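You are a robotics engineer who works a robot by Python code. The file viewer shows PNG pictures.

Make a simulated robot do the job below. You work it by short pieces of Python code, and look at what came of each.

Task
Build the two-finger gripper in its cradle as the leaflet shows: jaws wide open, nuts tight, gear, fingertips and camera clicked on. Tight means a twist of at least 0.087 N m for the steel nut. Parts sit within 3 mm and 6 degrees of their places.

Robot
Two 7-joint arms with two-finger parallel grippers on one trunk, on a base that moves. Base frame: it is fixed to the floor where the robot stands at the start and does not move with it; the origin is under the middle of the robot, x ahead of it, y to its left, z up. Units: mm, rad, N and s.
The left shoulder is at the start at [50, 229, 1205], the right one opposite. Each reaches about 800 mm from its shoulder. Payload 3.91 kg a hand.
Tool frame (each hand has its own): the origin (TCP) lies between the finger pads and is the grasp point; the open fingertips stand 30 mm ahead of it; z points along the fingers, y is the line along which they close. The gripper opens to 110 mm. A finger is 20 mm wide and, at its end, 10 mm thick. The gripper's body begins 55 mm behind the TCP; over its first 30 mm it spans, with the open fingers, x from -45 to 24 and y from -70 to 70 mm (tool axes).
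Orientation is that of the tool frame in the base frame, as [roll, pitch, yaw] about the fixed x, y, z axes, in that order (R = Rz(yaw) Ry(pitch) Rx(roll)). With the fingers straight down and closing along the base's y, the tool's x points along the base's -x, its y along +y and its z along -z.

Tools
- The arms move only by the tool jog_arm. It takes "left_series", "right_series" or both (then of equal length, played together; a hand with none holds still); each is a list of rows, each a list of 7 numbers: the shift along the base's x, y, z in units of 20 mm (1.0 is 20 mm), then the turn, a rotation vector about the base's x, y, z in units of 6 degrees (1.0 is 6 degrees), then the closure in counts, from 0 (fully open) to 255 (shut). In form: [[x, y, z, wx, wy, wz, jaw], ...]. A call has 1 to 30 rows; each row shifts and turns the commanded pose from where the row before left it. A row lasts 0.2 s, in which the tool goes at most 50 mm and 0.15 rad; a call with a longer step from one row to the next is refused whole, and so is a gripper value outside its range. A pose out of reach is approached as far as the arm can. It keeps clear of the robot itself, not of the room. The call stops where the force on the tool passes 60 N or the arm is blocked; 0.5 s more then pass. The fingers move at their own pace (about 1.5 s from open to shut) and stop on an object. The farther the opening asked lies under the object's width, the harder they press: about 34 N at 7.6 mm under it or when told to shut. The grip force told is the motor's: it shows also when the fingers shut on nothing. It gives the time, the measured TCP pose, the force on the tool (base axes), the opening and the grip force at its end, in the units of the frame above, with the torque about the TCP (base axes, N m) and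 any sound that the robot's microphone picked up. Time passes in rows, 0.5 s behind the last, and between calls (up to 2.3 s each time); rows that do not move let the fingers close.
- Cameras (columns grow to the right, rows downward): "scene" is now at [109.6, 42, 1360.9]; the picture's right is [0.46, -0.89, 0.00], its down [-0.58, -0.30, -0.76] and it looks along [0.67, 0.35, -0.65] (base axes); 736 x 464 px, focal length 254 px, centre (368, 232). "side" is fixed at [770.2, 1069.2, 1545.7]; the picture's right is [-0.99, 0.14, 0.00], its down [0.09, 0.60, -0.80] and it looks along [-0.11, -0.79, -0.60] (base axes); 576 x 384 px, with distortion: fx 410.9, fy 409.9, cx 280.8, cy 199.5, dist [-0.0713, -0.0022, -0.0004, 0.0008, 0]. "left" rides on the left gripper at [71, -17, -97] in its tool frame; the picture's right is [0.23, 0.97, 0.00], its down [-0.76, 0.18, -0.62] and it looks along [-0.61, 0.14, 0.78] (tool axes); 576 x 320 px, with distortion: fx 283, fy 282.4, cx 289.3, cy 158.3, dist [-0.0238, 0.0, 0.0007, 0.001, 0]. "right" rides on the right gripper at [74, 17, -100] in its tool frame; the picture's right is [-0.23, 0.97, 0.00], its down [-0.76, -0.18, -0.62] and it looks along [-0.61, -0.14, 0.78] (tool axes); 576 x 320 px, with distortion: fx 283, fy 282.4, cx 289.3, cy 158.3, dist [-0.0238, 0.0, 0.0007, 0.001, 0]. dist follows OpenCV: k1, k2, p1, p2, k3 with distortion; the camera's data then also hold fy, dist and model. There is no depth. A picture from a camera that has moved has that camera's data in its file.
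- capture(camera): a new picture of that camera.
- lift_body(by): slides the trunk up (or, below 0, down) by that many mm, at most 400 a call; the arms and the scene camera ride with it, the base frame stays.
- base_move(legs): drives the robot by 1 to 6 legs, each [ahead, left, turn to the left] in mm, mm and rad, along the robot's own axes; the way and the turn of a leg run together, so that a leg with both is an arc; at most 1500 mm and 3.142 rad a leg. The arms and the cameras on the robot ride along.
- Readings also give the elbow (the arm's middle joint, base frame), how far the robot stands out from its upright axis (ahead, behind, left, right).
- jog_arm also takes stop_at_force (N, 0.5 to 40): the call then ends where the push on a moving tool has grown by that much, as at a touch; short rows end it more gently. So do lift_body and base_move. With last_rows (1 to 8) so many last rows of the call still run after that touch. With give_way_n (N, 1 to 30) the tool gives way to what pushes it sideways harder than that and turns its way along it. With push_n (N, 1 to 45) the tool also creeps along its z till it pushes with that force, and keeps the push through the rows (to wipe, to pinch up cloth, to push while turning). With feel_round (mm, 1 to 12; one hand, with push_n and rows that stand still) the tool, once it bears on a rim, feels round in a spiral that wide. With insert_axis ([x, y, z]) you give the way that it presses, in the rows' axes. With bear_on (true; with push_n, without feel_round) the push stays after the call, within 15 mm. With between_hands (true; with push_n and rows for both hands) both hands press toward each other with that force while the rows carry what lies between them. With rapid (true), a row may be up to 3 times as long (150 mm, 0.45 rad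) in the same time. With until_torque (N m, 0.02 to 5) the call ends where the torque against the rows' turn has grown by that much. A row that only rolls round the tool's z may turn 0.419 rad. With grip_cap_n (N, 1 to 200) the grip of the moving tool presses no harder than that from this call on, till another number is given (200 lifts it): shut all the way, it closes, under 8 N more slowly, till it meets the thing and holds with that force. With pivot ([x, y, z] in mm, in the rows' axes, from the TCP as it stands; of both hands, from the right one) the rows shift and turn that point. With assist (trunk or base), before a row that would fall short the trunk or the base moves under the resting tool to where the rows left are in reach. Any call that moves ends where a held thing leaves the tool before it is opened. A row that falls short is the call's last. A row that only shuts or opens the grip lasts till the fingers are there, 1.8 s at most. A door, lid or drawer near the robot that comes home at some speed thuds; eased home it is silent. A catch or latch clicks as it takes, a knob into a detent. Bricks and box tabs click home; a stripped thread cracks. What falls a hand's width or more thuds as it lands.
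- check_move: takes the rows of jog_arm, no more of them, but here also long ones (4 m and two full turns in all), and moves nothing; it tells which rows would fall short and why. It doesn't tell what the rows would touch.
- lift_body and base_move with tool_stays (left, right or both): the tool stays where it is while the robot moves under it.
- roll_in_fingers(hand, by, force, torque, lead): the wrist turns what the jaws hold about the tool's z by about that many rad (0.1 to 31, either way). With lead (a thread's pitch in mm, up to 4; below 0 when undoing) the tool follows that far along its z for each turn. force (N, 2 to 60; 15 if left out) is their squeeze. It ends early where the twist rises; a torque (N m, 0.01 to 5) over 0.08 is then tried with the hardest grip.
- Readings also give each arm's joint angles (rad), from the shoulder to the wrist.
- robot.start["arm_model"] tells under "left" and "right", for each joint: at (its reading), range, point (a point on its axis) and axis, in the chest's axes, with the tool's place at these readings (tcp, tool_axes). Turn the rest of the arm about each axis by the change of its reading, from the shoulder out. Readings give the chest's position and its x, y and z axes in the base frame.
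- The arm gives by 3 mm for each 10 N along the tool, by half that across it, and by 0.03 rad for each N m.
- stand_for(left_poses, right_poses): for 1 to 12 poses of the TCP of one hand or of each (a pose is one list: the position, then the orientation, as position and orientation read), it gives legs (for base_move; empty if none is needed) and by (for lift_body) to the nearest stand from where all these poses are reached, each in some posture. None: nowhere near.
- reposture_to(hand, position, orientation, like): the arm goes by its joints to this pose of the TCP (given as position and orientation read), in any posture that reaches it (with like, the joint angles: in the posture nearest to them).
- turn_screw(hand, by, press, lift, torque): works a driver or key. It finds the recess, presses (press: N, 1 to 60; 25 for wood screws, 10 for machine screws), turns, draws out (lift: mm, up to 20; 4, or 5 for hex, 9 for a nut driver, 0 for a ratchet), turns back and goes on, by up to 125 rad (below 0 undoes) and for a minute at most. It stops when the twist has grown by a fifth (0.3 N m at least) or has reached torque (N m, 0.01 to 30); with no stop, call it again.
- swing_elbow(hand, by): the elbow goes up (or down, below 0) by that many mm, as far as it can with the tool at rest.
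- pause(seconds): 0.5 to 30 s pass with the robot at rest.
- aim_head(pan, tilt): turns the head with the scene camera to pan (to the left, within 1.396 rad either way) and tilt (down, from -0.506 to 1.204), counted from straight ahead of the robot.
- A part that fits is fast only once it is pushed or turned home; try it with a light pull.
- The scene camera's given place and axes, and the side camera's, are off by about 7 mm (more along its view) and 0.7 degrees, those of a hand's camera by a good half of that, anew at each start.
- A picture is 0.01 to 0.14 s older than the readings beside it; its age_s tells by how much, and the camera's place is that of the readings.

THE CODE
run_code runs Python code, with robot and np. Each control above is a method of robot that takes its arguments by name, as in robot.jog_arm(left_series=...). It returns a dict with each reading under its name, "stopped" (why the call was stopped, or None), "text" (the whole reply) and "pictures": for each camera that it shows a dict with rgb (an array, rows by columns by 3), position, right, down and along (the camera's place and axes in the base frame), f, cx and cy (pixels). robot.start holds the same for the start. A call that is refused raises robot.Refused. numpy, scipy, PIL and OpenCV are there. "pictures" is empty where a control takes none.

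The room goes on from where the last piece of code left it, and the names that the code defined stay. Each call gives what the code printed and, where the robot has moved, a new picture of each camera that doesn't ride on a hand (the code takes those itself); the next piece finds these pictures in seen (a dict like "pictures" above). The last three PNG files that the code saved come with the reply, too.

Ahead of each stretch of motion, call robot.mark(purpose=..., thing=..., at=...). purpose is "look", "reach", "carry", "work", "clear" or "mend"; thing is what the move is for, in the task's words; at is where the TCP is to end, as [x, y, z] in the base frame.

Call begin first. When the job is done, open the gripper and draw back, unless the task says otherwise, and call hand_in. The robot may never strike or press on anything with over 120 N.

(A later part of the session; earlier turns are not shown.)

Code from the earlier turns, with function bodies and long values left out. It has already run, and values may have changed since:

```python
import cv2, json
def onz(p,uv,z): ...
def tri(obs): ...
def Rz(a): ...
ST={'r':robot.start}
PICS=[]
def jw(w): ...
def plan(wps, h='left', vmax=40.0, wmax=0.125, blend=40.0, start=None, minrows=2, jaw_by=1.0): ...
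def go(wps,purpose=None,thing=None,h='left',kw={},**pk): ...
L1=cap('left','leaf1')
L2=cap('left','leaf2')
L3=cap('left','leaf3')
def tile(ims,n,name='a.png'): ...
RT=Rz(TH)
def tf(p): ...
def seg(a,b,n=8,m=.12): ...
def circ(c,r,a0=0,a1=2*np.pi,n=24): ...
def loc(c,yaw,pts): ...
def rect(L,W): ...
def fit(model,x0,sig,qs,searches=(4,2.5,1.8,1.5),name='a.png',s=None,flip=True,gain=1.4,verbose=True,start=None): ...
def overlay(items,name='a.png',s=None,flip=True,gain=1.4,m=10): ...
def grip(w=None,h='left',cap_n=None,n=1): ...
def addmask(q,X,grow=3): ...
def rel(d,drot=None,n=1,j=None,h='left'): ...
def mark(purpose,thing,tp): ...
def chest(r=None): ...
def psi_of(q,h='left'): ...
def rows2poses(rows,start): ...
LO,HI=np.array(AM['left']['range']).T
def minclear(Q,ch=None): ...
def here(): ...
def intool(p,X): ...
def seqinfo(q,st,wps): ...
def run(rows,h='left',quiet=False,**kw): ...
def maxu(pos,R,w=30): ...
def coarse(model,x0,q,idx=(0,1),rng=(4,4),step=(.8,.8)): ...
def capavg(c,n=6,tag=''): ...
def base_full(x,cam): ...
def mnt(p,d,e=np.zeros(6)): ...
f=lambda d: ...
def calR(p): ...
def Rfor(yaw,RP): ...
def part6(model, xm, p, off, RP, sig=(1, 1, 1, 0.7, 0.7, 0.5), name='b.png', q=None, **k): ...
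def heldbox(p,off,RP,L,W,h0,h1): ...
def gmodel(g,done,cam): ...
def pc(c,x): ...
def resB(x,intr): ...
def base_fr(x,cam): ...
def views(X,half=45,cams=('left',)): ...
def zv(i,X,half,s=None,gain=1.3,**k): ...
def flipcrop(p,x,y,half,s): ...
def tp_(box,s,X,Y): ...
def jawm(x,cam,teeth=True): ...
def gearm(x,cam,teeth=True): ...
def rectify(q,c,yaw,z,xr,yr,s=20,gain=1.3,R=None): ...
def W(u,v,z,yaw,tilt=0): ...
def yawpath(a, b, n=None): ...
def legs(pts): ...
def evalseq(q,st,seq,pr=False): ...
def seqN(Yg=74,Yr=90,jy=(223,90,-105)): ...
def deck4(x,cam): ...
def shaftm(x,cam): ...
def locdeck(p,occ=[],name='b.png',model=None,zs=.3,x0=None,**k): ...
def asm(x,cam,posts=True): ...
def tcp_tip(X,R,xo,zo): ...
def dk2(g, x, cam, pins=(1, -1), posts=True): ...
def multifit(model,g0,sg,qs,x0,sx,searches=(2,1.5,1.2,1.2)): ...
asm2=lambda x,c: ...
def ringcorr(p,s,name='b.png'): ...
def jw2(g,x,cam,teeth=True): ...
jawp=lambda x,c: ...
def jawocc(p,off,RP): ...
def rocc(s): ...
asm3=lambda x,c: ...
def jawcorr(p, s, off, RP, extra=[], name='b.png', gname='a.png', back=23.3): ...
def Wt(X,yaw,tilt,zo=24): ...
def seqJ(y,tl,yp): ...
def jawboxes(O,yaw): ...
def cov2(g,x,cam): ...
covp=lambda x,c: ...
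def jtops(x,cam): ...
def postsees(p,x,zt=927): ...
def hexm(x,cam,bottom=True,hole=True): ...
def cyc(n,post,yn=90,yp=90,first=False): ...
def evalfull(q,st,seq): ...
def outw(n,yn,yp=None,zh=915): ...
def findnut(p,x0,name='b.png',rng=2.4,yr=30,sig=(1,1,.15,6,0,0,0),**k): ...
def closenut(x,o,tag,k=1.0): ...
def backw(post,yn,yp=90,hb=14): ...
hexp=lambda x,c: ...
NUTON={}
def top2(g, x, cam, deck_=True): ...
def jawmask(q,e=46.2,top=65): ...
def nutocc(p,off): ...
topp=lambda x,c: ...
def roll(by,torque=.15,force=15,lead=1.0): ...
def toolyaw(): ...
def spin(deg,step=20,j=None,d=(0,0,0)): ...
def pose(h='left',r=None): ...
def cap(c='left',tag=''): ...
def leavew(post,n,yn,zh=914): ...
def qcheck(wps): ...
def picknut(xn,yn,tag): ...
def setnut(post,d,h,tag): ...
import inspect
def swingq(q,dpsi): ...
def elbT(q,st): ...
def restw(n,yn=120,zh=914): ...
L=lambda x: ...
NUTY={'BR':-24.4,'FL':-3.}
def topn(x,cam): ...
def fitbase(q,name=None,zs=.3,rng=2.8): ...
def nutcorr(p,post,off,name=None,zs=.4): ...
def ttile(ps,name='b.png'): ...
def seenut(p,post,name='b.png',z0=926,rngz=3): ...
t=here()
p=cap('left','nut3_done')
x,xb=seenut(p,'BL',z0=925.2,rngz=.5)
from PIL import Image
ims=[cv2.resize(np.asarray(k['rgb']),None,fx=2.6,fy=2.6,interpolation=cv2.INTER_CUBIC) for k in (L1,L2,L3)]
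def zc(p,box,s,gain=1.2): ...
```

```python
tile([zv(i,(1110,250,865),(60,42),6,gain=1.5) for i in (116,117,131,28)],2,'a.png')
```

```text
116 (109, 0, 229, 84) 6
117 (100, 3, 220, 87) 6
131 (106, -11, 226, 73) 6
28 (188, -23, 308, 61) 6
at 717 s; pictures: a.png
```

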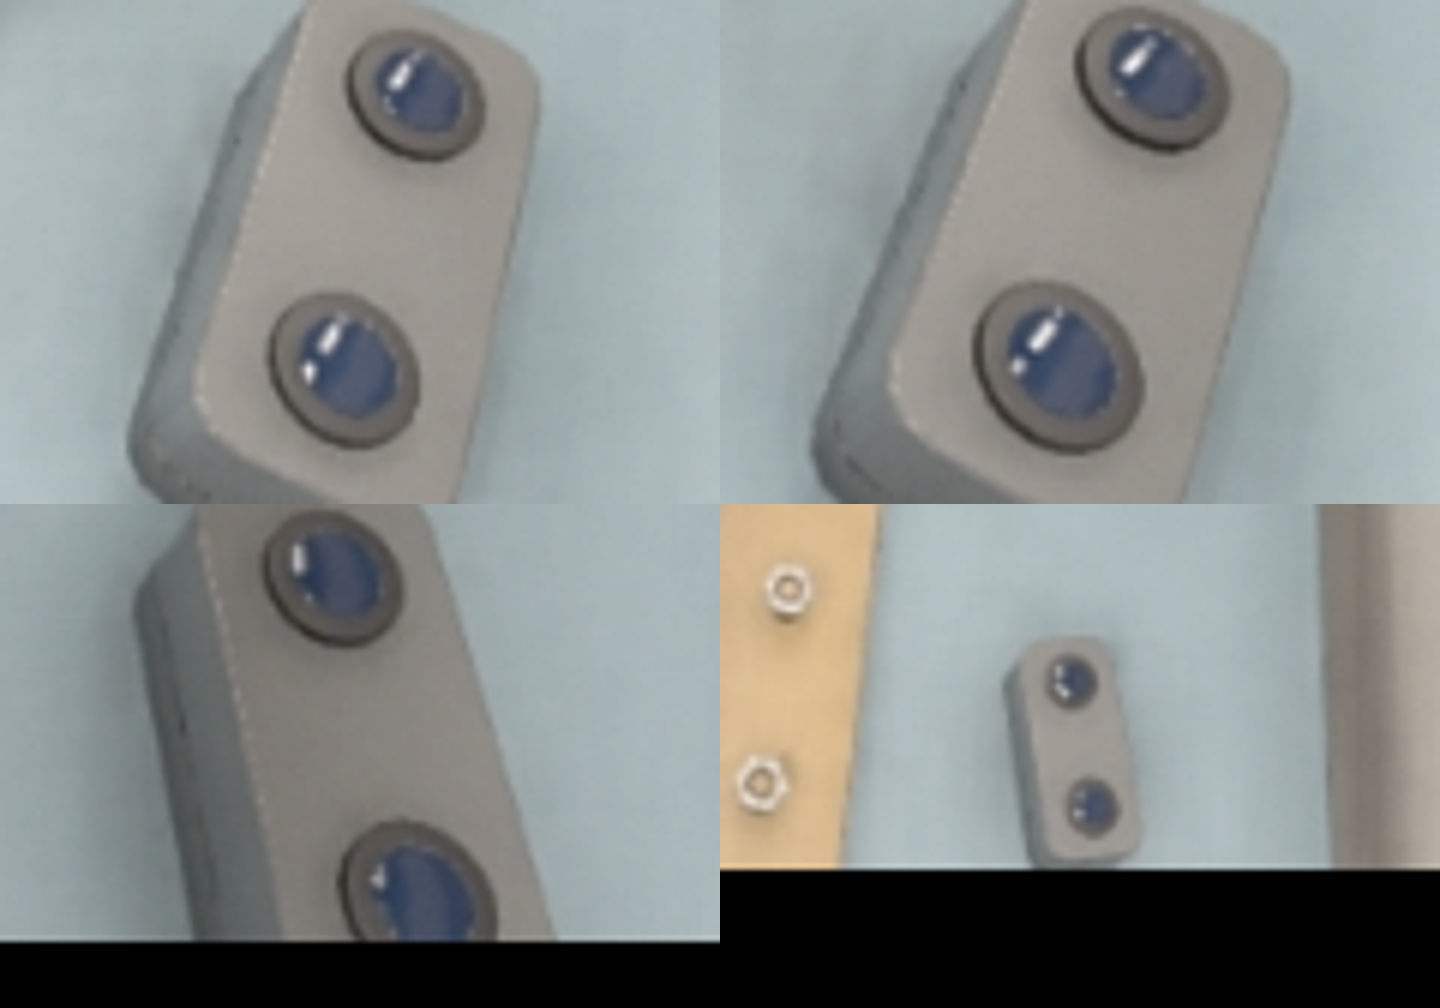

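```python
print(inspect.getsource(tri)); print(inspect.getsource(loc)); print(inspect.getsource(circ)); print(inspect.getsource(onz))
Q4=[tf(PICS[i]) for i in (116,117,131,28)]
for z in (872,876,880):
    print(z,[onz(q,*uv,z).round(1)[:2] if True else 0 for q,uv in ((Q4[0],(158.5,68)),(Q4[2],(168.8,60.2)),(Q4[3],(248.7,31.2)),(Q4[0],(170.5,22.2)),(Q4[3],(245.3,10.2)))])
```

```text
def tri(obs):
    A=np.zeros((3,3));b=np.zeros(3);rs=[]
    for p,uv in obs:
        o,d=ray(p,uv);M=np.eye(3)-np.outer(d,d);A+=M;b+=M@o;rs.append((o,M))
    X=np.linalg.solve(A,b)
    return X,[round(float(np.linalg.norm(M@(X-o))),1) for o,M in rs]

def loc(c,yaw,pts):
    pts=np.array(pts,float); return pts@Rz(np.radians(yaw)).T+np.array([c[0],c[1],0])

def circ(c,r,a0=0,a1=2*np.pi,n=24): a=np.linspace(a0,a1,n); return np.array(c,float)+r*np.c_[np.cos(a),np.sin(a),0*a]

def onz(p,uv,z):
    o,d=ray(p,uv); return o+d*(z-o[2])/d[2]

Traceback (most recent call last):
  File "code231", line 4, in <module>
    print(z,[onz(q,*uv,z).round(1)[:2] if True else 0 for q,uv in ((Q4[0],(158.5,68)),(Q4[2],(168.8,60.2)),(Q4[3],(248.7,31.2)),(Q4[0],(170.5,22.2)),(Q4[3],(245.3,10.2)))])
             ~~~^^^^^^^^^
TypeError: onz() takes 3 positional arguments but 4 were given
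at 717 s; pictures: none, as the robot has not moved
```

```python
A,e=tri([(Q4[0],(158.5,68)),(Q4[2],(168.8,60.2)),(Q4[3],(248.7,31.2))]); print(A,e)
B,e=tri([(Q4[0],(170.5,22.2)),(Q4[3],(245.3,10.2))]); print(B,e)
B=onz(Q4[0],(170.5,22.2),A[2]); print(B,np.linalg.norm(A-B))
def camm(x,cam,z0=850,bottom=True):
    # x: u,v,ztop,yaw(long axis from +v, ccw),L,W,rc,lens sep/2,lens r,lens h, height
    u,v,zt,yaw,L,Wd,rc,ls,lr,lh,H=x; out=[]; L_=lambda p:loc((u,v),yaw,p); c=Rz(-np.radians(yaw))@(cam-[u,v,0]); a,b=Wd/2,L/2
    for z,al in((zt,True),(zt-H,False)):
        if not al and not bottom: continue
        for s in(-1,1):
            if al or c[0]*s>a+3: out.append(L_(np.linspace([s*a,-b+rc,z],[s*a,b-rc,z],12)))
            if al or c[1]*s>b+3: out.append(L_(np.linspace([-a+rc,s*b,z],[a-rc,s*b,z],6)))
        for k,(i,j) in enumerate([(1,1),(-1,1),(-1,-1),(1,-1)]):
            if al or (c[0]*i>a+3 and c[1]*j>b+3): out.append(L_(circ([i*(a-rc),j*(b-rc),z],rc,k*np.pi/2,(k+1)*np.pi/2,5)))
    for s in(-1,1): out.append(L_(circ([0,s*ls,zt+lh],lr,n=18)))
    return out
c=(A+B)/2; yaw=np.degrees(np.arctan2(-(A-B)[0],(A-B)[1])); print(c,yaw)
x0=[c[0],c[1],c[2]-1.5,yaw,46,23,5,13,6.2,1.5,c[2]-1.5-850]
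overlay([(q,camm(x0,q['position'])) for q in Q4],'a.png',6,True,1.5)
```

```text
[1107.3  263.4  871.1] [0.2, 0.4, 0.2]
[1113.6  238.3  869.2] [0.1, 0.1]
[1113.4  237.5  871.1] 26.56206993698056
[1110.4  250.5  871.1] 13.175730372762377
at 717 s; pictures: a.png
```

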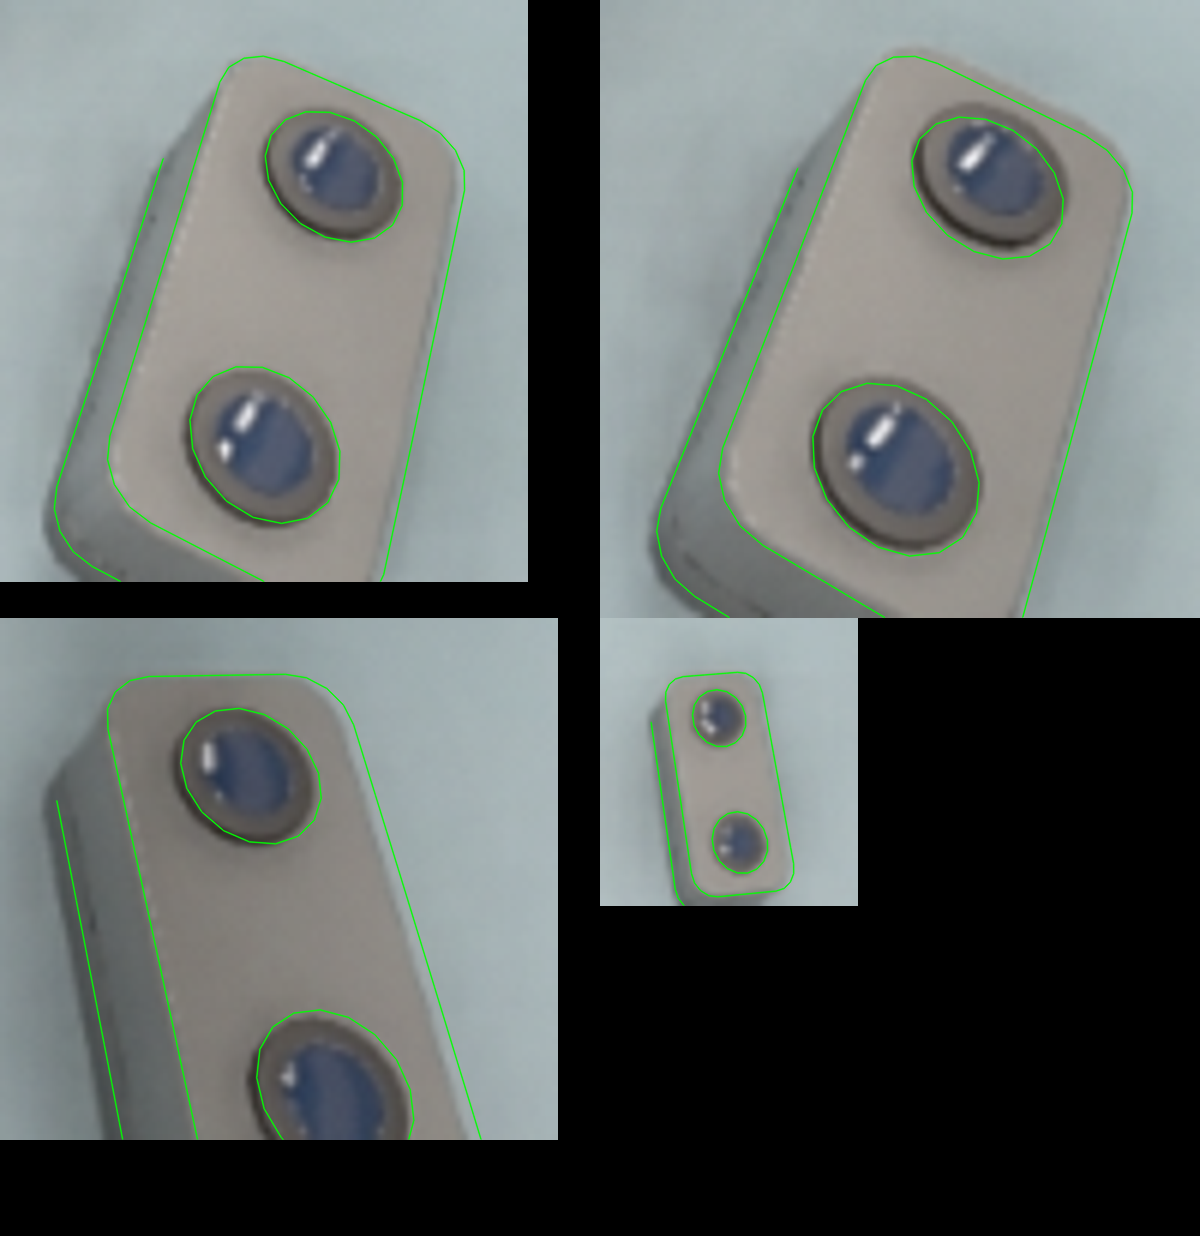

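```python
cm2=lambda g,x,cam:camm([x[0],x[1],x[2]+g[6],x[3],*g],cam)
for q in Q4: addmask(q,np.array([[0,0,0],[0,1,0],[1,0,0.]])+[1000,0,850],1) if False else None
g,X=multifit(cm2,[46,22,5,13,6.2,1.5,21.5],[1,1,1,.5,.4,.6,3],Q4,[1110.4,250.5,850,13.2],[1.2,1.2,.6,1.5],searches=(2.5,2,1.5,1.2,1.2))
print(X.round(2)); GCAM=g.copy()
overlay([(q,cm2(g,x,q['position'])) for q,x in zip(Q4,X)],'a.png',6,True,1.5)
```

```text
[45.48, 21.63, 5.02, 13.0, 6.16, 1.1, 24.05] 
 sd [0.18, 0.11, 0.23, 0.06, 0.04, 0.13, 0.29]
[[1109.7  248.3  849.7   13.3]
 [1109.7  249.   849.8   13.4]
 [1108.5  248.7  849.5   13.3]
 [1109.2  249.4  850.    13.2]]
at 717 s; pictures: a.png
```

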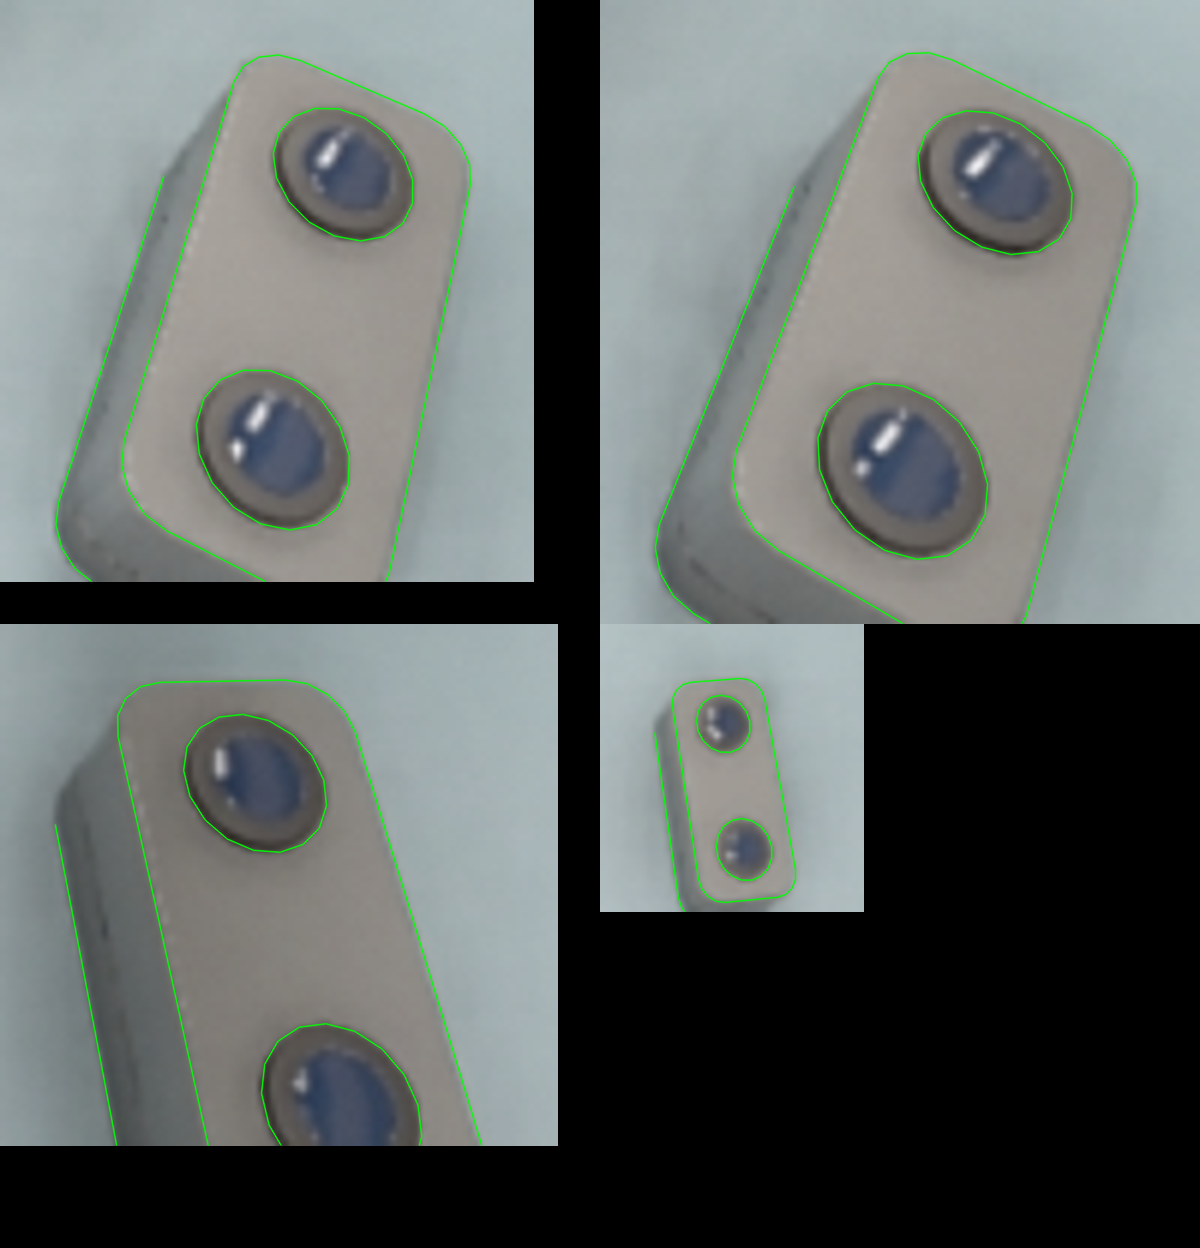

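```python
XC=np.array([1109.3,248.8,849.8,13.3])
v1=views((710,95,862)); v2=views((1147,38,862))
for v in v1: print(v)
print()
for v in v2: print(v)
```

```text
(0, 'standA', 541, [449.0, 68.0], [407.0, 38.0, 1307.0])
(12, 'green_hover', 333, [474.0, 125.0], [652.0, 323.0, 1097.0])
(33, 'sp4_hover', 285, [496.0, 79.0], [606.0, -86.0, 1056.0])
(34, 'sp4_hover2', 283, [499.0, 79.0], [608.0, -86.0, 1054.0])
(35, 'sp4_hover3', 283, [499.0, 80.0], [608.0, -86.0, 1054.0])
(36, 'sp4_down', 280, [504.0, 84.0], [608.0, -88.0, 1048.0])
(37, 'sp4_down2', 256, [523.0, 117.0], [607.0, -86.0, 1011.0])
(38, 'sp3_hover', 428, [574.0, 208.0], [1058.0, -57.0, 1059.0])
(67, 'N0', 259, [110.0, 1.0], [662.0, -28.0, 1085.0])
(97, 'jaw2_over', 353, [458.0, 145.0], [648.0, -124.0, 1132.0])
(98, 'jaw2_over2', 348, [465.0, 144.0], [649.0, -124.0, 1126.0])
(99, 'jaw2_in', 339, [470.0, 148.0], [649.0, -123.0, 1115.0])
(101, 'jaw2_rel', 339, [470.0, 148.0], [649.0, -123.0, 1115.0])
(115, 'cover_back', 355, [258.0, 172.0], [760.0, -136.0, 1127.0])
(134, 'nut1_over', 319, [153.0, 162.0], [701.0, -134.0, 1084.0])
(140, 'nut1_t1', 306, [428.0, 180.0], [580.0, -97.0, 1061.0])
(141, 'nut1_t2', 298, [461.0, 154.0], [576.0, -81.0, 1062.0])
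(142, 'nut1_t3', 279, [517.0, 82.0], [578.0, -49.0, 1061.0])
(143, 'nut1_done', 264, [544.0, 16.0], [588.0, -31.0, 1060.0])
(164, 'nut3_back', 286, [101.0, 125.0], [790.0, -93.0, 1061.0])

(0, 'standA', 863, [512.0, 209.0], [407.0, 38.0, 1307.0])
(32, 'far1', 587, [329.0, 105.0], [757.0, -114.0, 1274.0])
(38, 'sp3_hover', 236, [136.0, 66.0], [1058.0, -57.0, 1059.0])
(39, 'sp3_pre', 187, [80.0, 93.0], [1054.0, -51.0, 998.0])
(40, 'sp3_held', 187, [80.0, 92.0], [1054.0, -50.0, 998.0])
(94, 'jaw2_hover', 244, [362.0, 124.0], [1098.0, 126.0, 1084.0])
(95, 'jaw2_pre', 220, [365.0, 142.0], [1101.0, 128.0, 1057.0])
(96, 'jaw2_held', 220, [365.0, 142.0], [1101.0, 128.0, 1057.0])
at 717 s; pictures: none, as the robot has not moved
```

```python
tile([zv(i,(710,95,862),28,7,gain=1.3) for i in (12,37,97,115,134,140,142,164)],4,'a.png')
tile([zv(i,(1147,38,862),36,7,gain=1.3) for i in (38,39,94,95)],2,'b.png')
```

```text
12 (446, 96, 502, 152) 7
37 (495, 88, 551, 144) 7
97 (429, 117, 485, 173) 7
115 (230, 143, 286, 199) 7
134 (125, 134, 181, 190) 7
140 (400, 151, 456, 207) 7
142 (488, 54, 544, 110) 7
164 (72, 97, 128, 153) 7
38 (100, 30, 172, 102) 7
39 (44, 56, 116, 128) 7
94 (325, 88, 397, 160) 7
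95 (328, 105, 400, 177) 7
at 717 s; pictures: a.png, b.png
```

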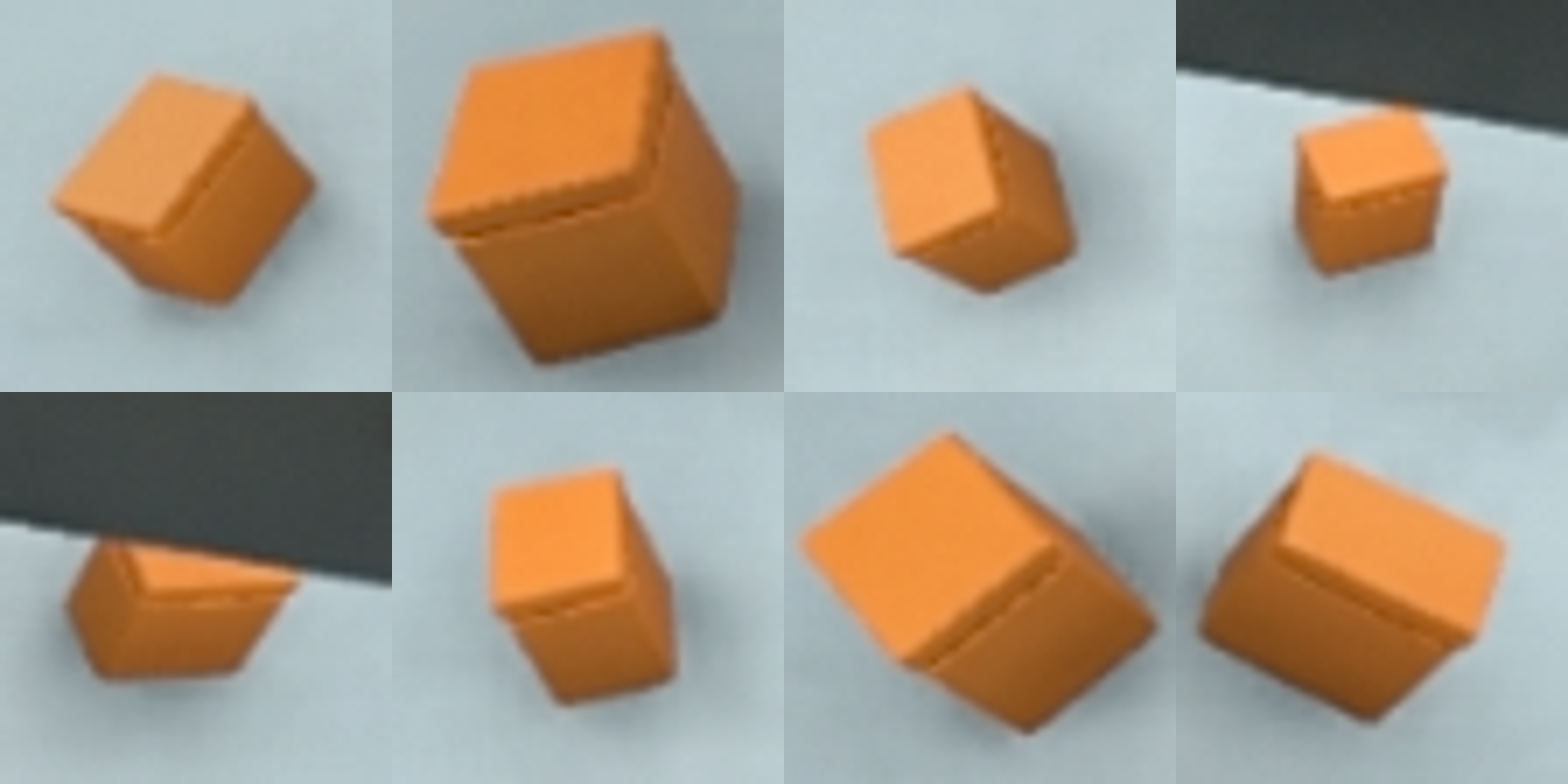

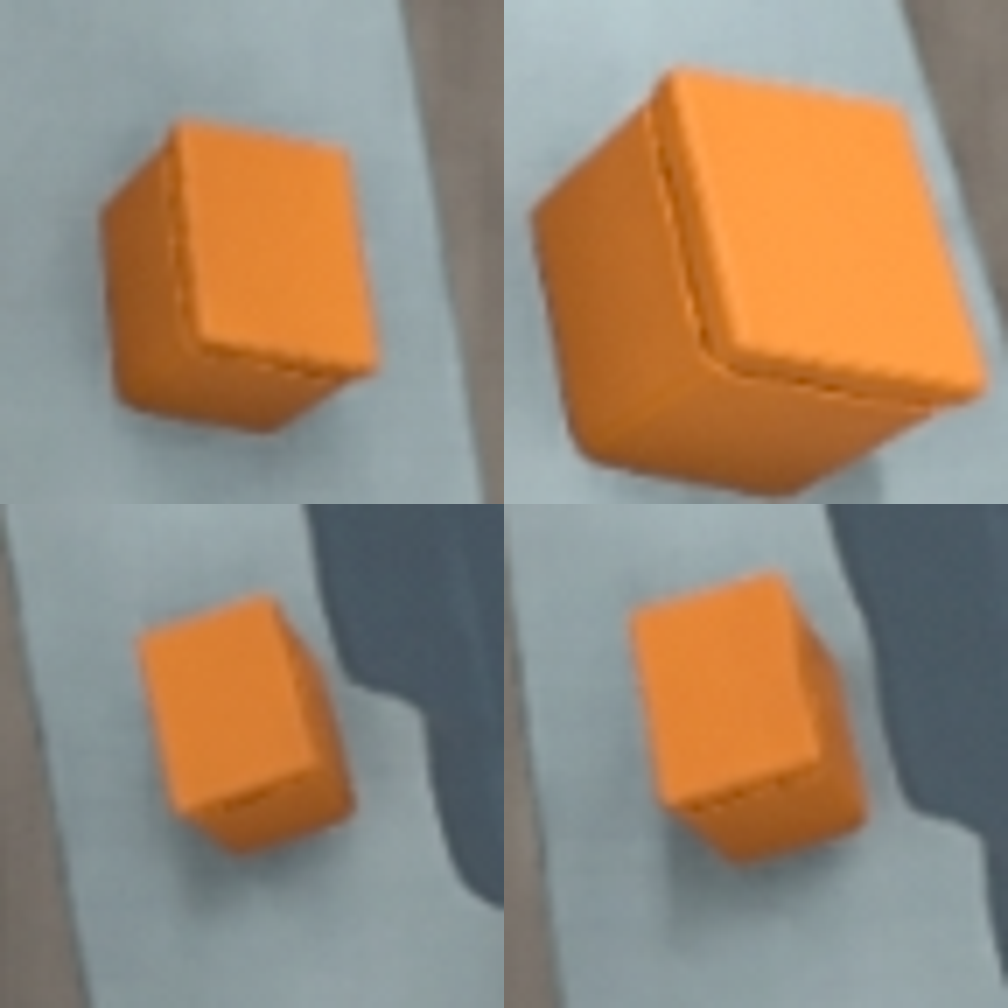

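```python
def unz(box,s,pt): return (box[2]-pt[0]/s-.5,box[3]-pt[1]/s-.5)
q39,q95,q38=tf(PICS[39]),tf(PICS[95]),tf(PICS[38])
c39=[unz((44,56,116,128),7,p_) for p_ in [(174,68),(399,105),(484,385),(241,345)]]
c95=[unz((328,105,400,177),7,p_) for p_ in [(165,298),(312,250),(278,68),(128,108)]]
for z in (872,876,880): print(z,[onz(q39,c,z)[:2].round(1).tolist() for c in c39],[onz(q95,c,z)[:2].round(1).tolist() for c in c95])
q142,q164=tf(PICS[142]),tf(PICS[164])
a=[unz((488,54,544,110),7,p_) for p_ in [(163,40),(272,148),(120,268),(17,148)]]
b=[unz((72,97,128,153),7,p_) for p_ in [(140,60),(328,152),(298,242),(104,148)]]
for z in (872,876,880): print(z,[onz(q142,c,z)[:2].round(1).tolist() for c in a],[onz(q164,c,z)[:2].round(1).tolist() for c in b])
```

```text
872 [[1137.8, 45.6], [1153.8, 46.0], [1153.9, 24.0], [1138.1, 23.4]] [[1153.4, 46.3], [1138.1, 45.4], [1138.1, 24.0], [1154.3, 24.0]]
876 [[1135.1, 42.5], [1150.6, 43.0], [1150.7, 21.7], [1135.4, 21.1]] [[1152.3, 48.1], [1137.2, 47.2], [1137.3, 26.3], [1153.1, 26.3]]
880 [[1132.4, 39.5], [1147.5, 39.9], [1147.5, 19.3], [1132.7, 18.7]] [[1151.1, 49.8], [1136.4, 49.0], [1136.4, 28.5], [1152.0, 28.5]]
872 [[723.4, 94.5], [706.5, 80.2], [696.2, 92.7], [713.4, 106.8]] [[696.8, 92.4], [714.0, 105.5], [723.3, 93.5], [706.5, 79.9]]
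876 [[720.3, 91.5], [703.8, 77.4], [693.7, 89.7], [710.6, 103.5]] [[698.7, 88.5], [715.6, 101.3], [724.7, 89.6], [708.3, 76.3]]
880 [[717.3, 88.5], [701.1, 74.7], [691.2, 86.7], [707.7, 100.2]] [[700.7, 84.6], [717.2, 97.1], [726.1, 85.6], [710.1, 72.6]]
at 717 s; pictures: none, as the robot has not moved
```

```python
def tipm(g,x,cam,bottom=True):
    # g: lid L,W,thickness, body L,W, height ; x: u,v,zbottom,yaw (long axis along local x)
    L,Wd,t,L2,W2,H=g; u,v,zb,yaw=x; out=[]; L_=lambda p:loc((u,v),yaw,p); c=Rz(-np.radians(yaw))@(cam-[u,v,0])
    S=lambda a,b,n=8,m=.1:out.append(seg(L_(a),L_(b),n,m))
    P=rect(L,Wd); B=rect(L2,W2); N=[(1,0),(0,1),(-1,0),(0,-1)]; hw=[L/2,Wd/2]*2
    vis=[c[:2]@N[i]>hw[i]+4 for i in range(4)]
    for i in range(4):
        j=(i+1)%4; S([*P[i],zb+H],[*P[j],zb+H])
        if vis[i] and bottom: S([*B[i],zb],[*B[j],zb])
        if vis[i]!=vis[i-1]: S([*B[i],zb+1],[*B[i],zb+H-t-3],6)
    return out
I1=[12,37,97,140,142,164]; I2=[38,39,94,95]
QO=[tf(PICS[i]) for i in I1+I2]
X0=[[709.9,93.2,850,39.5]]*len(I1)+[[1145.9,34.8,850,91]]*len(I2)
X0=[coarse(lambda x,c:tipm([22.5,16.5,2.5,21.5,15.5,22],x,c),x,q,rng=(2.4,2.4),step=(.6,.6)) for x,q in zip(X0,QO)]
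g,X=multifit(tipm,[22.5,16.5,2.5,21.5,15.5,22],[1,1,0,1,1,2],QO,X0,[1.5,1.5,.6,2],searches=(2.2,1.8,1.4,1.2,1.2))
print(X.round(2)); GTIP=g.copy(); XO1=X[:len(I1)].mean(0); XO2=X[len(I1):].mean(0); print(XO1,XO2)
ims=[zv(q,(*x[:2],862),34,5,lines=tipm(g,x,q['position'])) for q,x in zip(QO,X)]; tile(ims,5,'a.png')
```

```text
[22.29, 16.48, 2.5, 21.28, 15.6, 22.22] 
 sd [0.09, 0.09, 0.13, 0.11, 0.11]
[[ 710.5   95.1  849.9   39.4]
 [ 710.    93.7  849.6   38.7]
 [ 709.9   94.9  850.    39.2]
 [ 709.    93.5  850.    38.7]
 [ 709.7   93.5  850.1   37.9]
 [ 710.1   92.8  849.9   39.7]
 [1145.1   34.1  849.9   90.8]
 [1145.2   34.1  850.3   91. ]
 [1145.6   35.6  850.1   91.5]
 [1146.1   35.4  850.1   91.4]]
[709.9  93.9 849.9  38.9] [1145.5   34.8  850.1   91.2]
 (440, 90, 508, 158) 5
 (487, 82, 555, 150) 5
 (423, 110, 491, 178) 5
 (393, 144, 461, 212) 5
 (480, 48, 548, 116) 5
 (69, 90, 137, 158) 5
 (104, 27, 172, 95) 5
 (48, 52, 116, 120) 5
 (326, 93, 394, 161) 5
 (329, 111, 397, 179) 5
at 717 s; pictures: a.png
```

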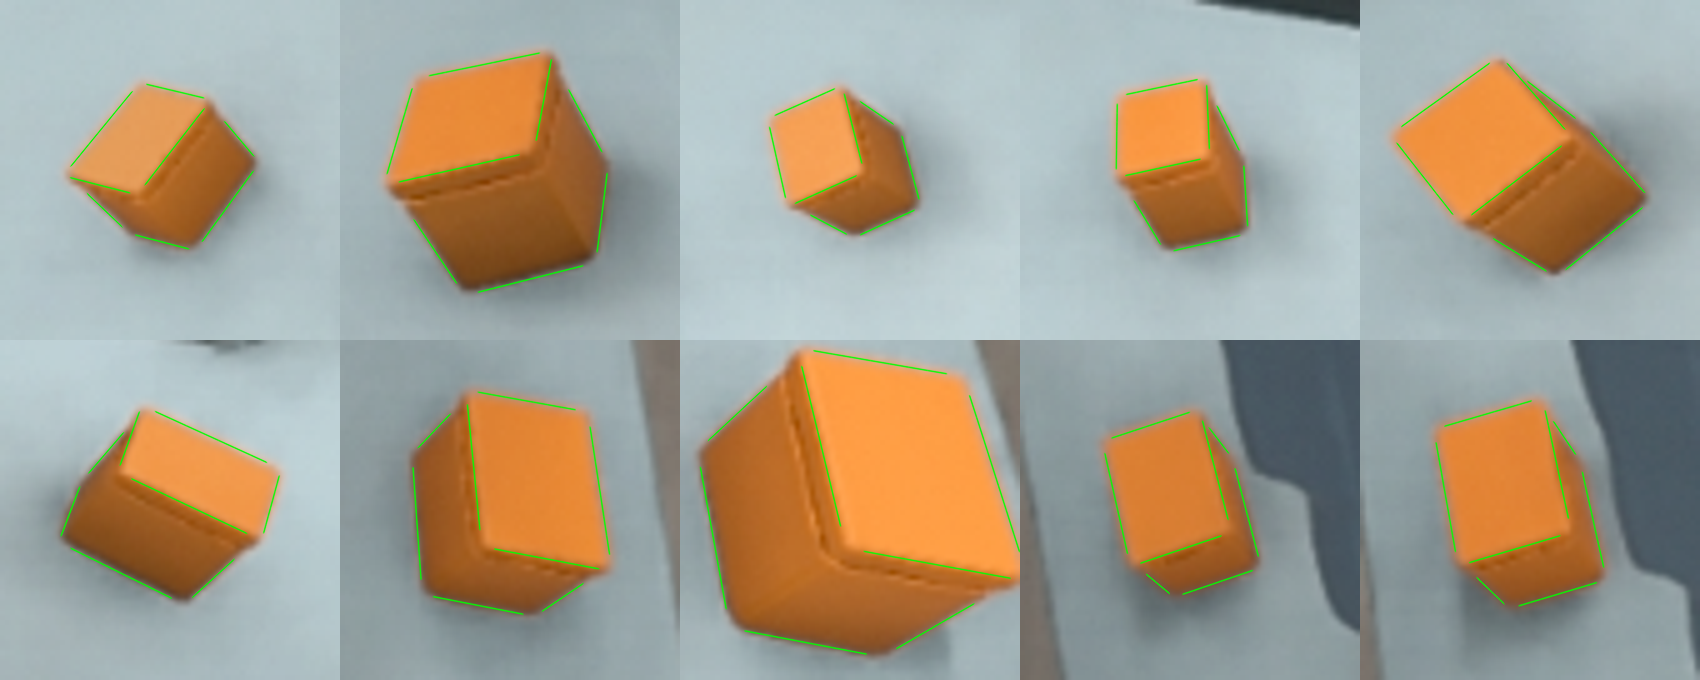

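```python
def pathu(wps,w=60,start=None):
    ps=rows2poses(plan(wps,start=start,vmax=36,blend=14),start or pose()); return max(maxu(a,b,w) for a,b in ps)
q=np.array(ST['r']['left_joint angles']); st=chest(); t=here(); y0=toolyaw(); print(t,y0)
def camw(tl):
    G=np.array([XC[0],XC[1],866.]); yc=XC[3]
    out=[W(t[0],t[1],t[2]+22,y0),W(t[0]+25,t[1]-5,1000,y0+6),W(850,-140,1015,y0*.4,tl*.3),W(1060,-130,1000,5,tl*.8),W(1090,40,985,yc,tl)+(jw(60),),Wt(G+[-4,-30,60],yc,tl,22),Wt(G+[0,0,36],yc,tl,22)]
    pk=[Wt(G,yc,tl,22)]
    P=np.array([635,-131.7,897.5])
    back=[Wt(G+[0,0,30],yc,tl,22),W(1092,170,965,yc,tl),W(1090,40,990,yc,tl),W(1060,-130,1010,5,tl),W(850,-190,1025,0,tl),W(700,-250,1025,0,tl),W(625,-215,1010,0,tl),Wt(P+[-6,0,50],0,tl,22),Wt(P+[0,0,18],0,tl,22),Wt(P,0,tl,22)]
    return out,pk,back
for tl in (12,16,20,25):
    out,pk,back=camw(tl); q1,i1=seqinfo(q,st,out+pk); q2,i2=seqinfo(q1,st,back)
    print(tl,'maxu',maxu(*pk[0][:2],60),pathu(out+pk),'\n  ',i1,q1.round(2),'\n  ',i2,q2.round(2))
```

```text
[715.3 -72.3 950.8] -44.44334388768909
12 maxu 1143.5 1143.5 
   m(0.39, 7) e0 psi19 fore43 up70 oth36 dq0.22 [0.4, 1.7, -1.6] [ 0.4  1.7 -1.6  1.  -0.6  0.6 -2.6] 
   m(0.01, 6) e0 psi119 fore44 up74 oth43 dq0.23 [0.6, 0.8, -0.9] [ 0.6  0.8 -0.9  1.9 -2.4  1.8 -0.9]
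16 maxu 1137.6 1137.6 
   m(0.4, 6) e0 psi20 fore37 up70 oth35 dq0.20 [0.4, 1.7, -1.7] [ 0.4  1.7 -1.6  1.1 -0.8  0.5 -2.5] 
   m(0.01, 6) e0 psi115 fore42 up73 oth42 dq0.20 [0.7, 0.8, -1.0] [ 0.7  0.8 -1.   1.9 -2.4  1.8 -0.8]
20 maxu 1131.7 1131.7 
   m(0.41, 6) e0 psi20 fore29 up70 oth35 dq0.19 [0.4, 1.7, -1.6] [ 0.4  1.7 -1.6  1.1 -1.   0.4 -2.2] 
   m(0.01, 6) e0 psi112 fore37 up73 oth42 dq0.17 [0.7, 0.8, -1.1] [ 0.7  0.8 -1.1  1.9 -2.4  1.9 -0.8]
25 maxu 1130.6 1130.6 
   m(0.42, 6) e0 psi18 fore19 up70 oth34 dq0.17 [0.3, 1.7, -1.6] [ 0.3  1.7 -1.6  1.2 -1.4  0.3 -1.9] 
   m(0.01, 6) e0 psi107 fore25 up73 oth42 dq0.16 [0.8, 0.8, -1.3] [ 0.8  0.8 -1.3  1.9 -2.4  1.9 -0.7]
at 717 s; pictures: none, as the robot has not moved
```

```python
print(LO.round(2),HI.round(2))
for tl in (0,4,8):
    out,pk,back=camw(tl); q1,i1=seqinfo(q,st,out+pk)
    P=np.array([635,-131.7,897.5])
    print(tl,'maxu',maxu(*pk[0][:2],60),pathu(out+pk),'\n  ',i1,q1.round(2))
    b2=back[:4]+[W(850,-135,1030,0,tl),W(740,-70,1040,0,tl),W(640,-75,1035,0,tl),W(622,-110,1000,0,tl)]+back[-2:]
    b3=back[:4]+[W(850,-135,1040,0,tl),W(700,-132,1050,0,tl),W(630,-132,1040,0,tl)]+back[-3:]
    for b in (back,b2,b3):
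        q2,i2=seqinfo(q1,st,b); print('     ',i2,q2.round(2))
```

```text
[-1.1 -0.4 -2.6  0.  -2.9 -2.  -3. ] [3.  2.6 2.6 2.5 2.9 2.  3. ]
0 maxu 1160.0 1160.0 
   m(0.12, 4) e1 psi21 fore40 up70 oth38 dq0.45 [0.0, 1.5, -1.3] [ 0.1  1.5 -1.3  0.6 -0.4  1.  -2.9]
      m(0.0, 4) e611 psi-6 fore44 up75 oth55 dq2.37 [-0.3, -0.3, -2.4] [-0.3 -0.3 -2.4  0.   1.5  1.7 -0.1]
      m(0.07, 6) e0 psi120 fore44 up61 oth35 dq0.42 [0.5, 0.8, -0.7] [ 0.5  0.8 -0.7  1.9 -2.2  1.7 -1. ]
      m(0.01, 6) e0 psi121 fore44 up65 oth37 dq0.42 [0.5, 0.8, -0.7] [ 0.5  0.8 -0.7  1.9 -2.2  1.7 -1. ]
4 maxu 1154.7 1154.7 
   m(0.19, 7) e0 psi18 fore47 up70 oth37 dq0.28 [0.2, 1.6, -1.5] [ 0.2  1.6 -1.5  0.7 -0.4  0.8 -2.8]
      m(0.05, 6) e0 psi121 fore45 up74 oth50 dq0.32 [0.5, 0.8, -0.7] [ 0.5  0.8 -0.7  1.9 -2.3  1.8 -1. ]
      m(0.06, 6) e0 psi117 fore45 up63 oth36 dq0.30 [0.5, 0.8, -0.8] [ 0.6  0.8 -0.8  1.9 -2.2  1.7 -1. ]
      m(0.01, 6) e0 psi118 fore45 up67 oth36 dq0.31 [0.5, 0.8, -0.8] [ 0.5  0.8 -0.8  1.9 -2.2  1.7 -1. ]
8 maxu 1149.1 1149.1 
   m(0.28, 7) e0 psi18 fore46 up70 oth36 dq0.25 [0.3, 1.6, -1.6] [ 0.3  1.6 -1.6  0.9 -0.5  0.7 -2.7]
      m(0.01, 6) e0 psi121 fore44 up76 oth46 dq0.26 [0.5, 0.8, -0.8] [ 0.5  0.8 -0.8  1.9 -2.4  1.8 -1. ]
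      m(0.01, 6) e0 psi117 fore45 up64 oth37 dq0.26 [0.6, 0.8, -0.8] [ 0.6  0.8 -0.8  1.9 -2.3  1.8 -0.9]
      m(0.01, 6) e0 psi115 fore44 up68 oth35 dq0.26 [0.6, 0.8, -0.9] [ 0.6  0.8 -0.9  1.9 -2.3  1.8 -0.9]
at 717 s; pictures: none, as the robot has not moved
```

```python
def camback(tl,G):
    P=np.array([635,-131.7,897.5]); yc=XC[3]
    return [Wt(G+[0,0,30],yc,tl,22),W(1092,170,960,yc,tl),W(1090,40,985,yc,tl),W(1055,-130,1000,5,tl),W(850,-190,1005,0,tl),W(720,-250,985,0,tl),W(632,-235,972,0,tl),W(620,-170,962,0,tl),Wt(P+[-3,0,26],0,tl,22),Wt(P+[0,0,17],0,tl,22)]
for tl in (4,5,6,8):
    out,pk,back=camw(tl); q1,i1=seqinfo(q,st,out+pk); print(tl,i1)
    b=camback(tl,np.array([XC[0],XC[1],866.]))+back[-1:]; q2,i2=seqinfo(q1,st,b); print('     ',i2,q2.round(2))
out,pk,back=camw(6)
rows=plan(out,vmax=36,blend=14); print(len(rows))
```

```text
4 m(0.19, 7) e0 psi18 fore47 up70 oth37 dq0.28 [0.2, 1.6, -1.5]
      m(0.14, 6) e0 psi119 fore41 up73 oth51 dq0.29 [0.5, 0.8, -0.8] [ 0.5  0.8 -0.8  1.9 -2.3  1.8 -1. ]
5 m(0.21, 7) e0 psi18 fore47 up70 oth37 dq0.27 [0.2, 1.6, -1.5]
      m(0.14, 6) e0 psi119 fore41 up74 oth50 dq0.28 [0.5, 0.8, -0.8] [ 0.5  0.8 -0.8  1.9 -2.3  1.8 -1. ]
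6 m(0.23, 7) e0 psi18 fore47 up70 oth37 dq0.26 [0.3, 1.6, -1.5]
      m(0.13, 6) e0 psi119 fore41 up75 oth49 dq0.26 [0.5, 0.8, -0.8] [ 0.5  0.8 -0.8  1.9 -2.3  1.8 -1. ]
8 m(0.28, 7) e0 psi18 fore46 up70 oth36 dq0.25 [0.3, 1.6, -1.6]
      m(0.11, 6) e0 psi119 fore41 up75 oth48 dq0.24 [0.5, 0.8, -0.8] [ 0.5  0.8 -0.8  1.9 -2.3  1.8 -0.9]
24
at 717 s; pictures: none, as the robot has not moved
```

```python
TL=6
go(out,'reach','camera',vmax=36,blend=14)
q=np.array(ST['r']['left_joint angles']); print(round(psi_of(q)),minclear([q]))
p=cap('left','cam_hover'); cmod=lambda x,c:cm2(GCAM,x,c)
qq=tf(p); x=coarse(cmod,XC,qq,rng=(3,3),step=(.75,.75)); x=fit(cmod,x,[1.5,1.5,.5,2],[qq],searches=(2,1.5,1.2),name='b.png'); print(intool(p,(x[0],x[1],866)))
```

```text
t=722.5 stop=None T=[1107.5  246.1  925.9] F=[0.6, -0.3, -1.1] M=[0.0, 0.01, -0.04] w=59.8 g=0.1 q=[0.293, 1.721, -1.524, 0.901, -0.503, 0.777, -2.735] elbT=[ 847.4  269.2 1295.1] chest=[251.8, 286.8, 1267.3]
  >> left joints allow a turn about the tool's z of: [0.349, -6.109]
  >> stops so far: 1
   read-cmd [0.72, -2.79, 1.17]
   err [0.42, -2.21, 2.02] [-0.07, -0.05, -0.16]
20 {'fore': 73, 'upper': 152, 'wrist': 120, 'body': 160, 'cam': 99, 'tips': 247}
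fit [1109.88, 248.97, 849.84, 13.15] 
  sd [0.22, 0.15, 0.4, 0.4] med px 0.18
[ 3.6  1.1 59.9]
at 723 s; pictures: scene, side, b.png
```

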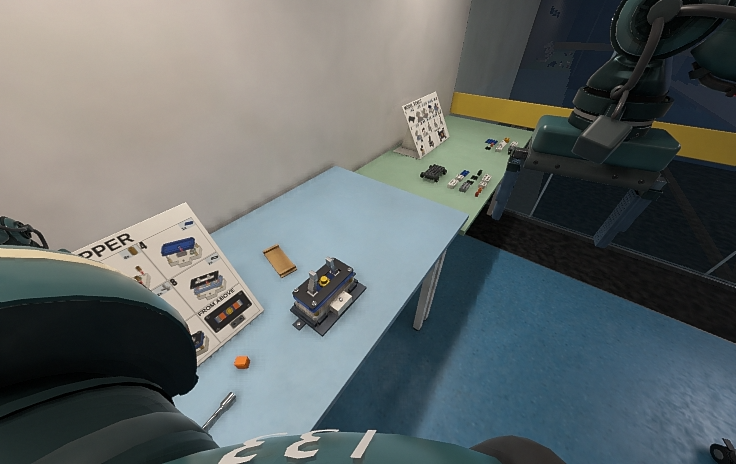

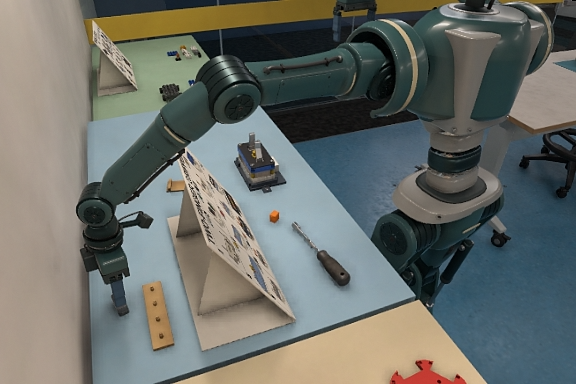

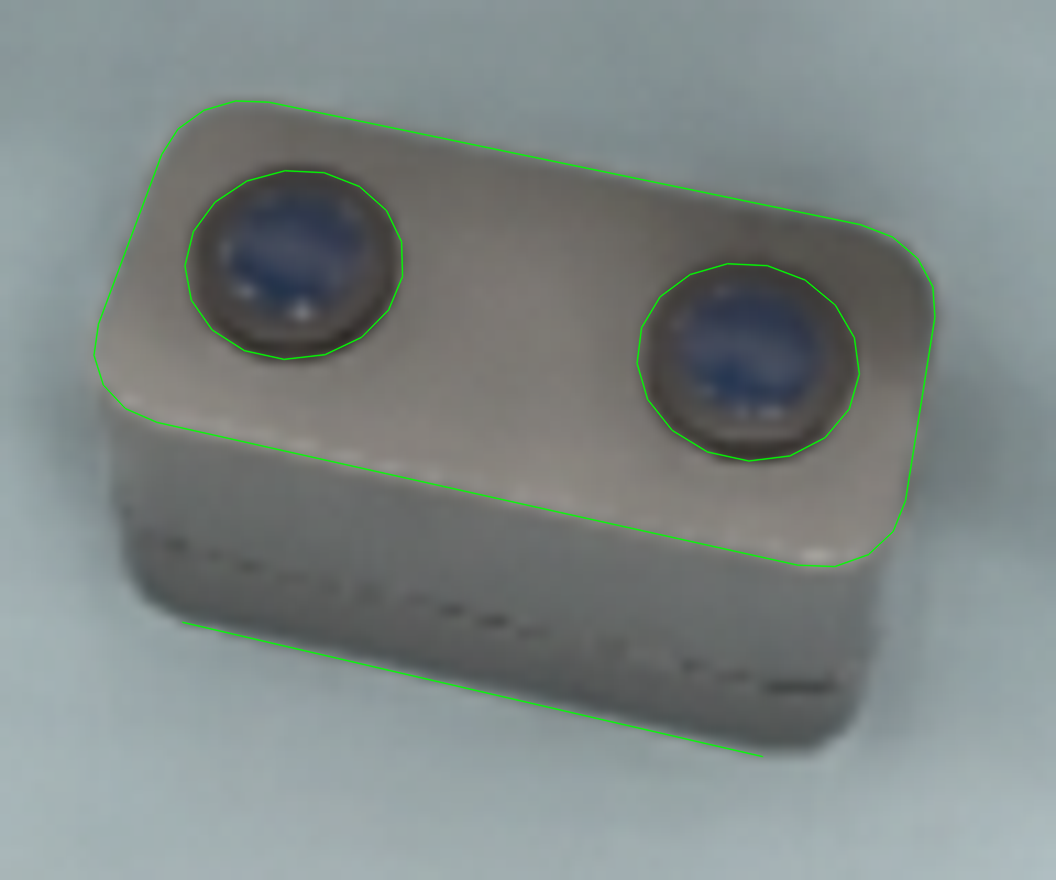

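```python
G=np.array([x[0],x[1],866.]); tg=Wt(G,x[3],TL,23)
go([tg+(jw(54),)],'reach','camera',vmax=14,kw=dict(stop_at_force=8))
p=cap('left','cam_pre'); qq=tf(p); x=fit(cmod,coarse(cmod,x,qq,rng=(2.4,2.4),step=(.6,.6)),[1.5,1.5,1,2],[qq],searches=(2,1.5,1.2),name=None); o=intool(p,(x[0],x[1],x[2]+16)); print(o)
d=RT.T@pose()[1]@np.array([o[0]*.8,o[1]*.8,0])
if np.abs(d).max()>.7: run(rel(d,j=jw(50)),quiet=True)
grip()
p=cap('left','cam_held'); qq=tf(p); x=fit(cmod,coarse(cmod,x,qq,rng=(1.8,1.8),step=(.6,.6)),[1.5,1.5,1,2],[qq],searches=(2,1.5,1.2),name='b.png')
off=intool(p,x[:3]); RP=p['tool'][1].T@RT@Rz(np.radians(x[3])); print('bottom centre in tool',off)
```

```text
t=724.8 stop=None T=[1108.   250.1  888.9] F=[-0.1, -0.4, 1.2] M=[0.0, 0.01, 0.0] w=54.0 g=0.0 q=[0.283, 1.606, -1.567, 0.787, -0.429, 0.756, -2.787] elbT=[ 849.2  257.9 1258.1] chest=[251.8, 286.8, 1267.3]
  >> left joints allow a turn about the tool's z of: [0.175, -5.76]
  >> stops so far: 1
   read-cmd [1.14, 0.06, 1.24]
   err [0.45, 1.63, 0.03] [-0.08, -0.18, 0.04]
fit [1109.63, 250.14, 849.83, 13.41] 
  sd [0.32, 0.16, 0.44, 0.42] med px 0.21
[ 0.7 -1.  22.5]
t=726.5 stop=None T=[1106.   248.1  888.2] F=[0.6, -0.2, 0.4] M=[0.01, 0.0, 0.0] w=45.4 g=34.2 q=[0.283, 1.609, -1.566, 0.794, -0.435, 0.752, -2.782] elbT=[ 846.7  259.1 1261.3] chest=[251.8, 286.8, 1267.3]
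  >> left joints allow a turn about the tool's z of: [0.175, -5.76]
  >> stops so far: 1
   read-cmd [-0.5, -0.96, 0.6]
fit [1109.18, 249.51, 849.01, 13.2] 
  sd [0.47, 0.24, 0.67, 0.45] med px 0.23
bottom centre in tool [ 1.3  0.1 38.6]
at 727 s; pictures: scene, side, b.png
```

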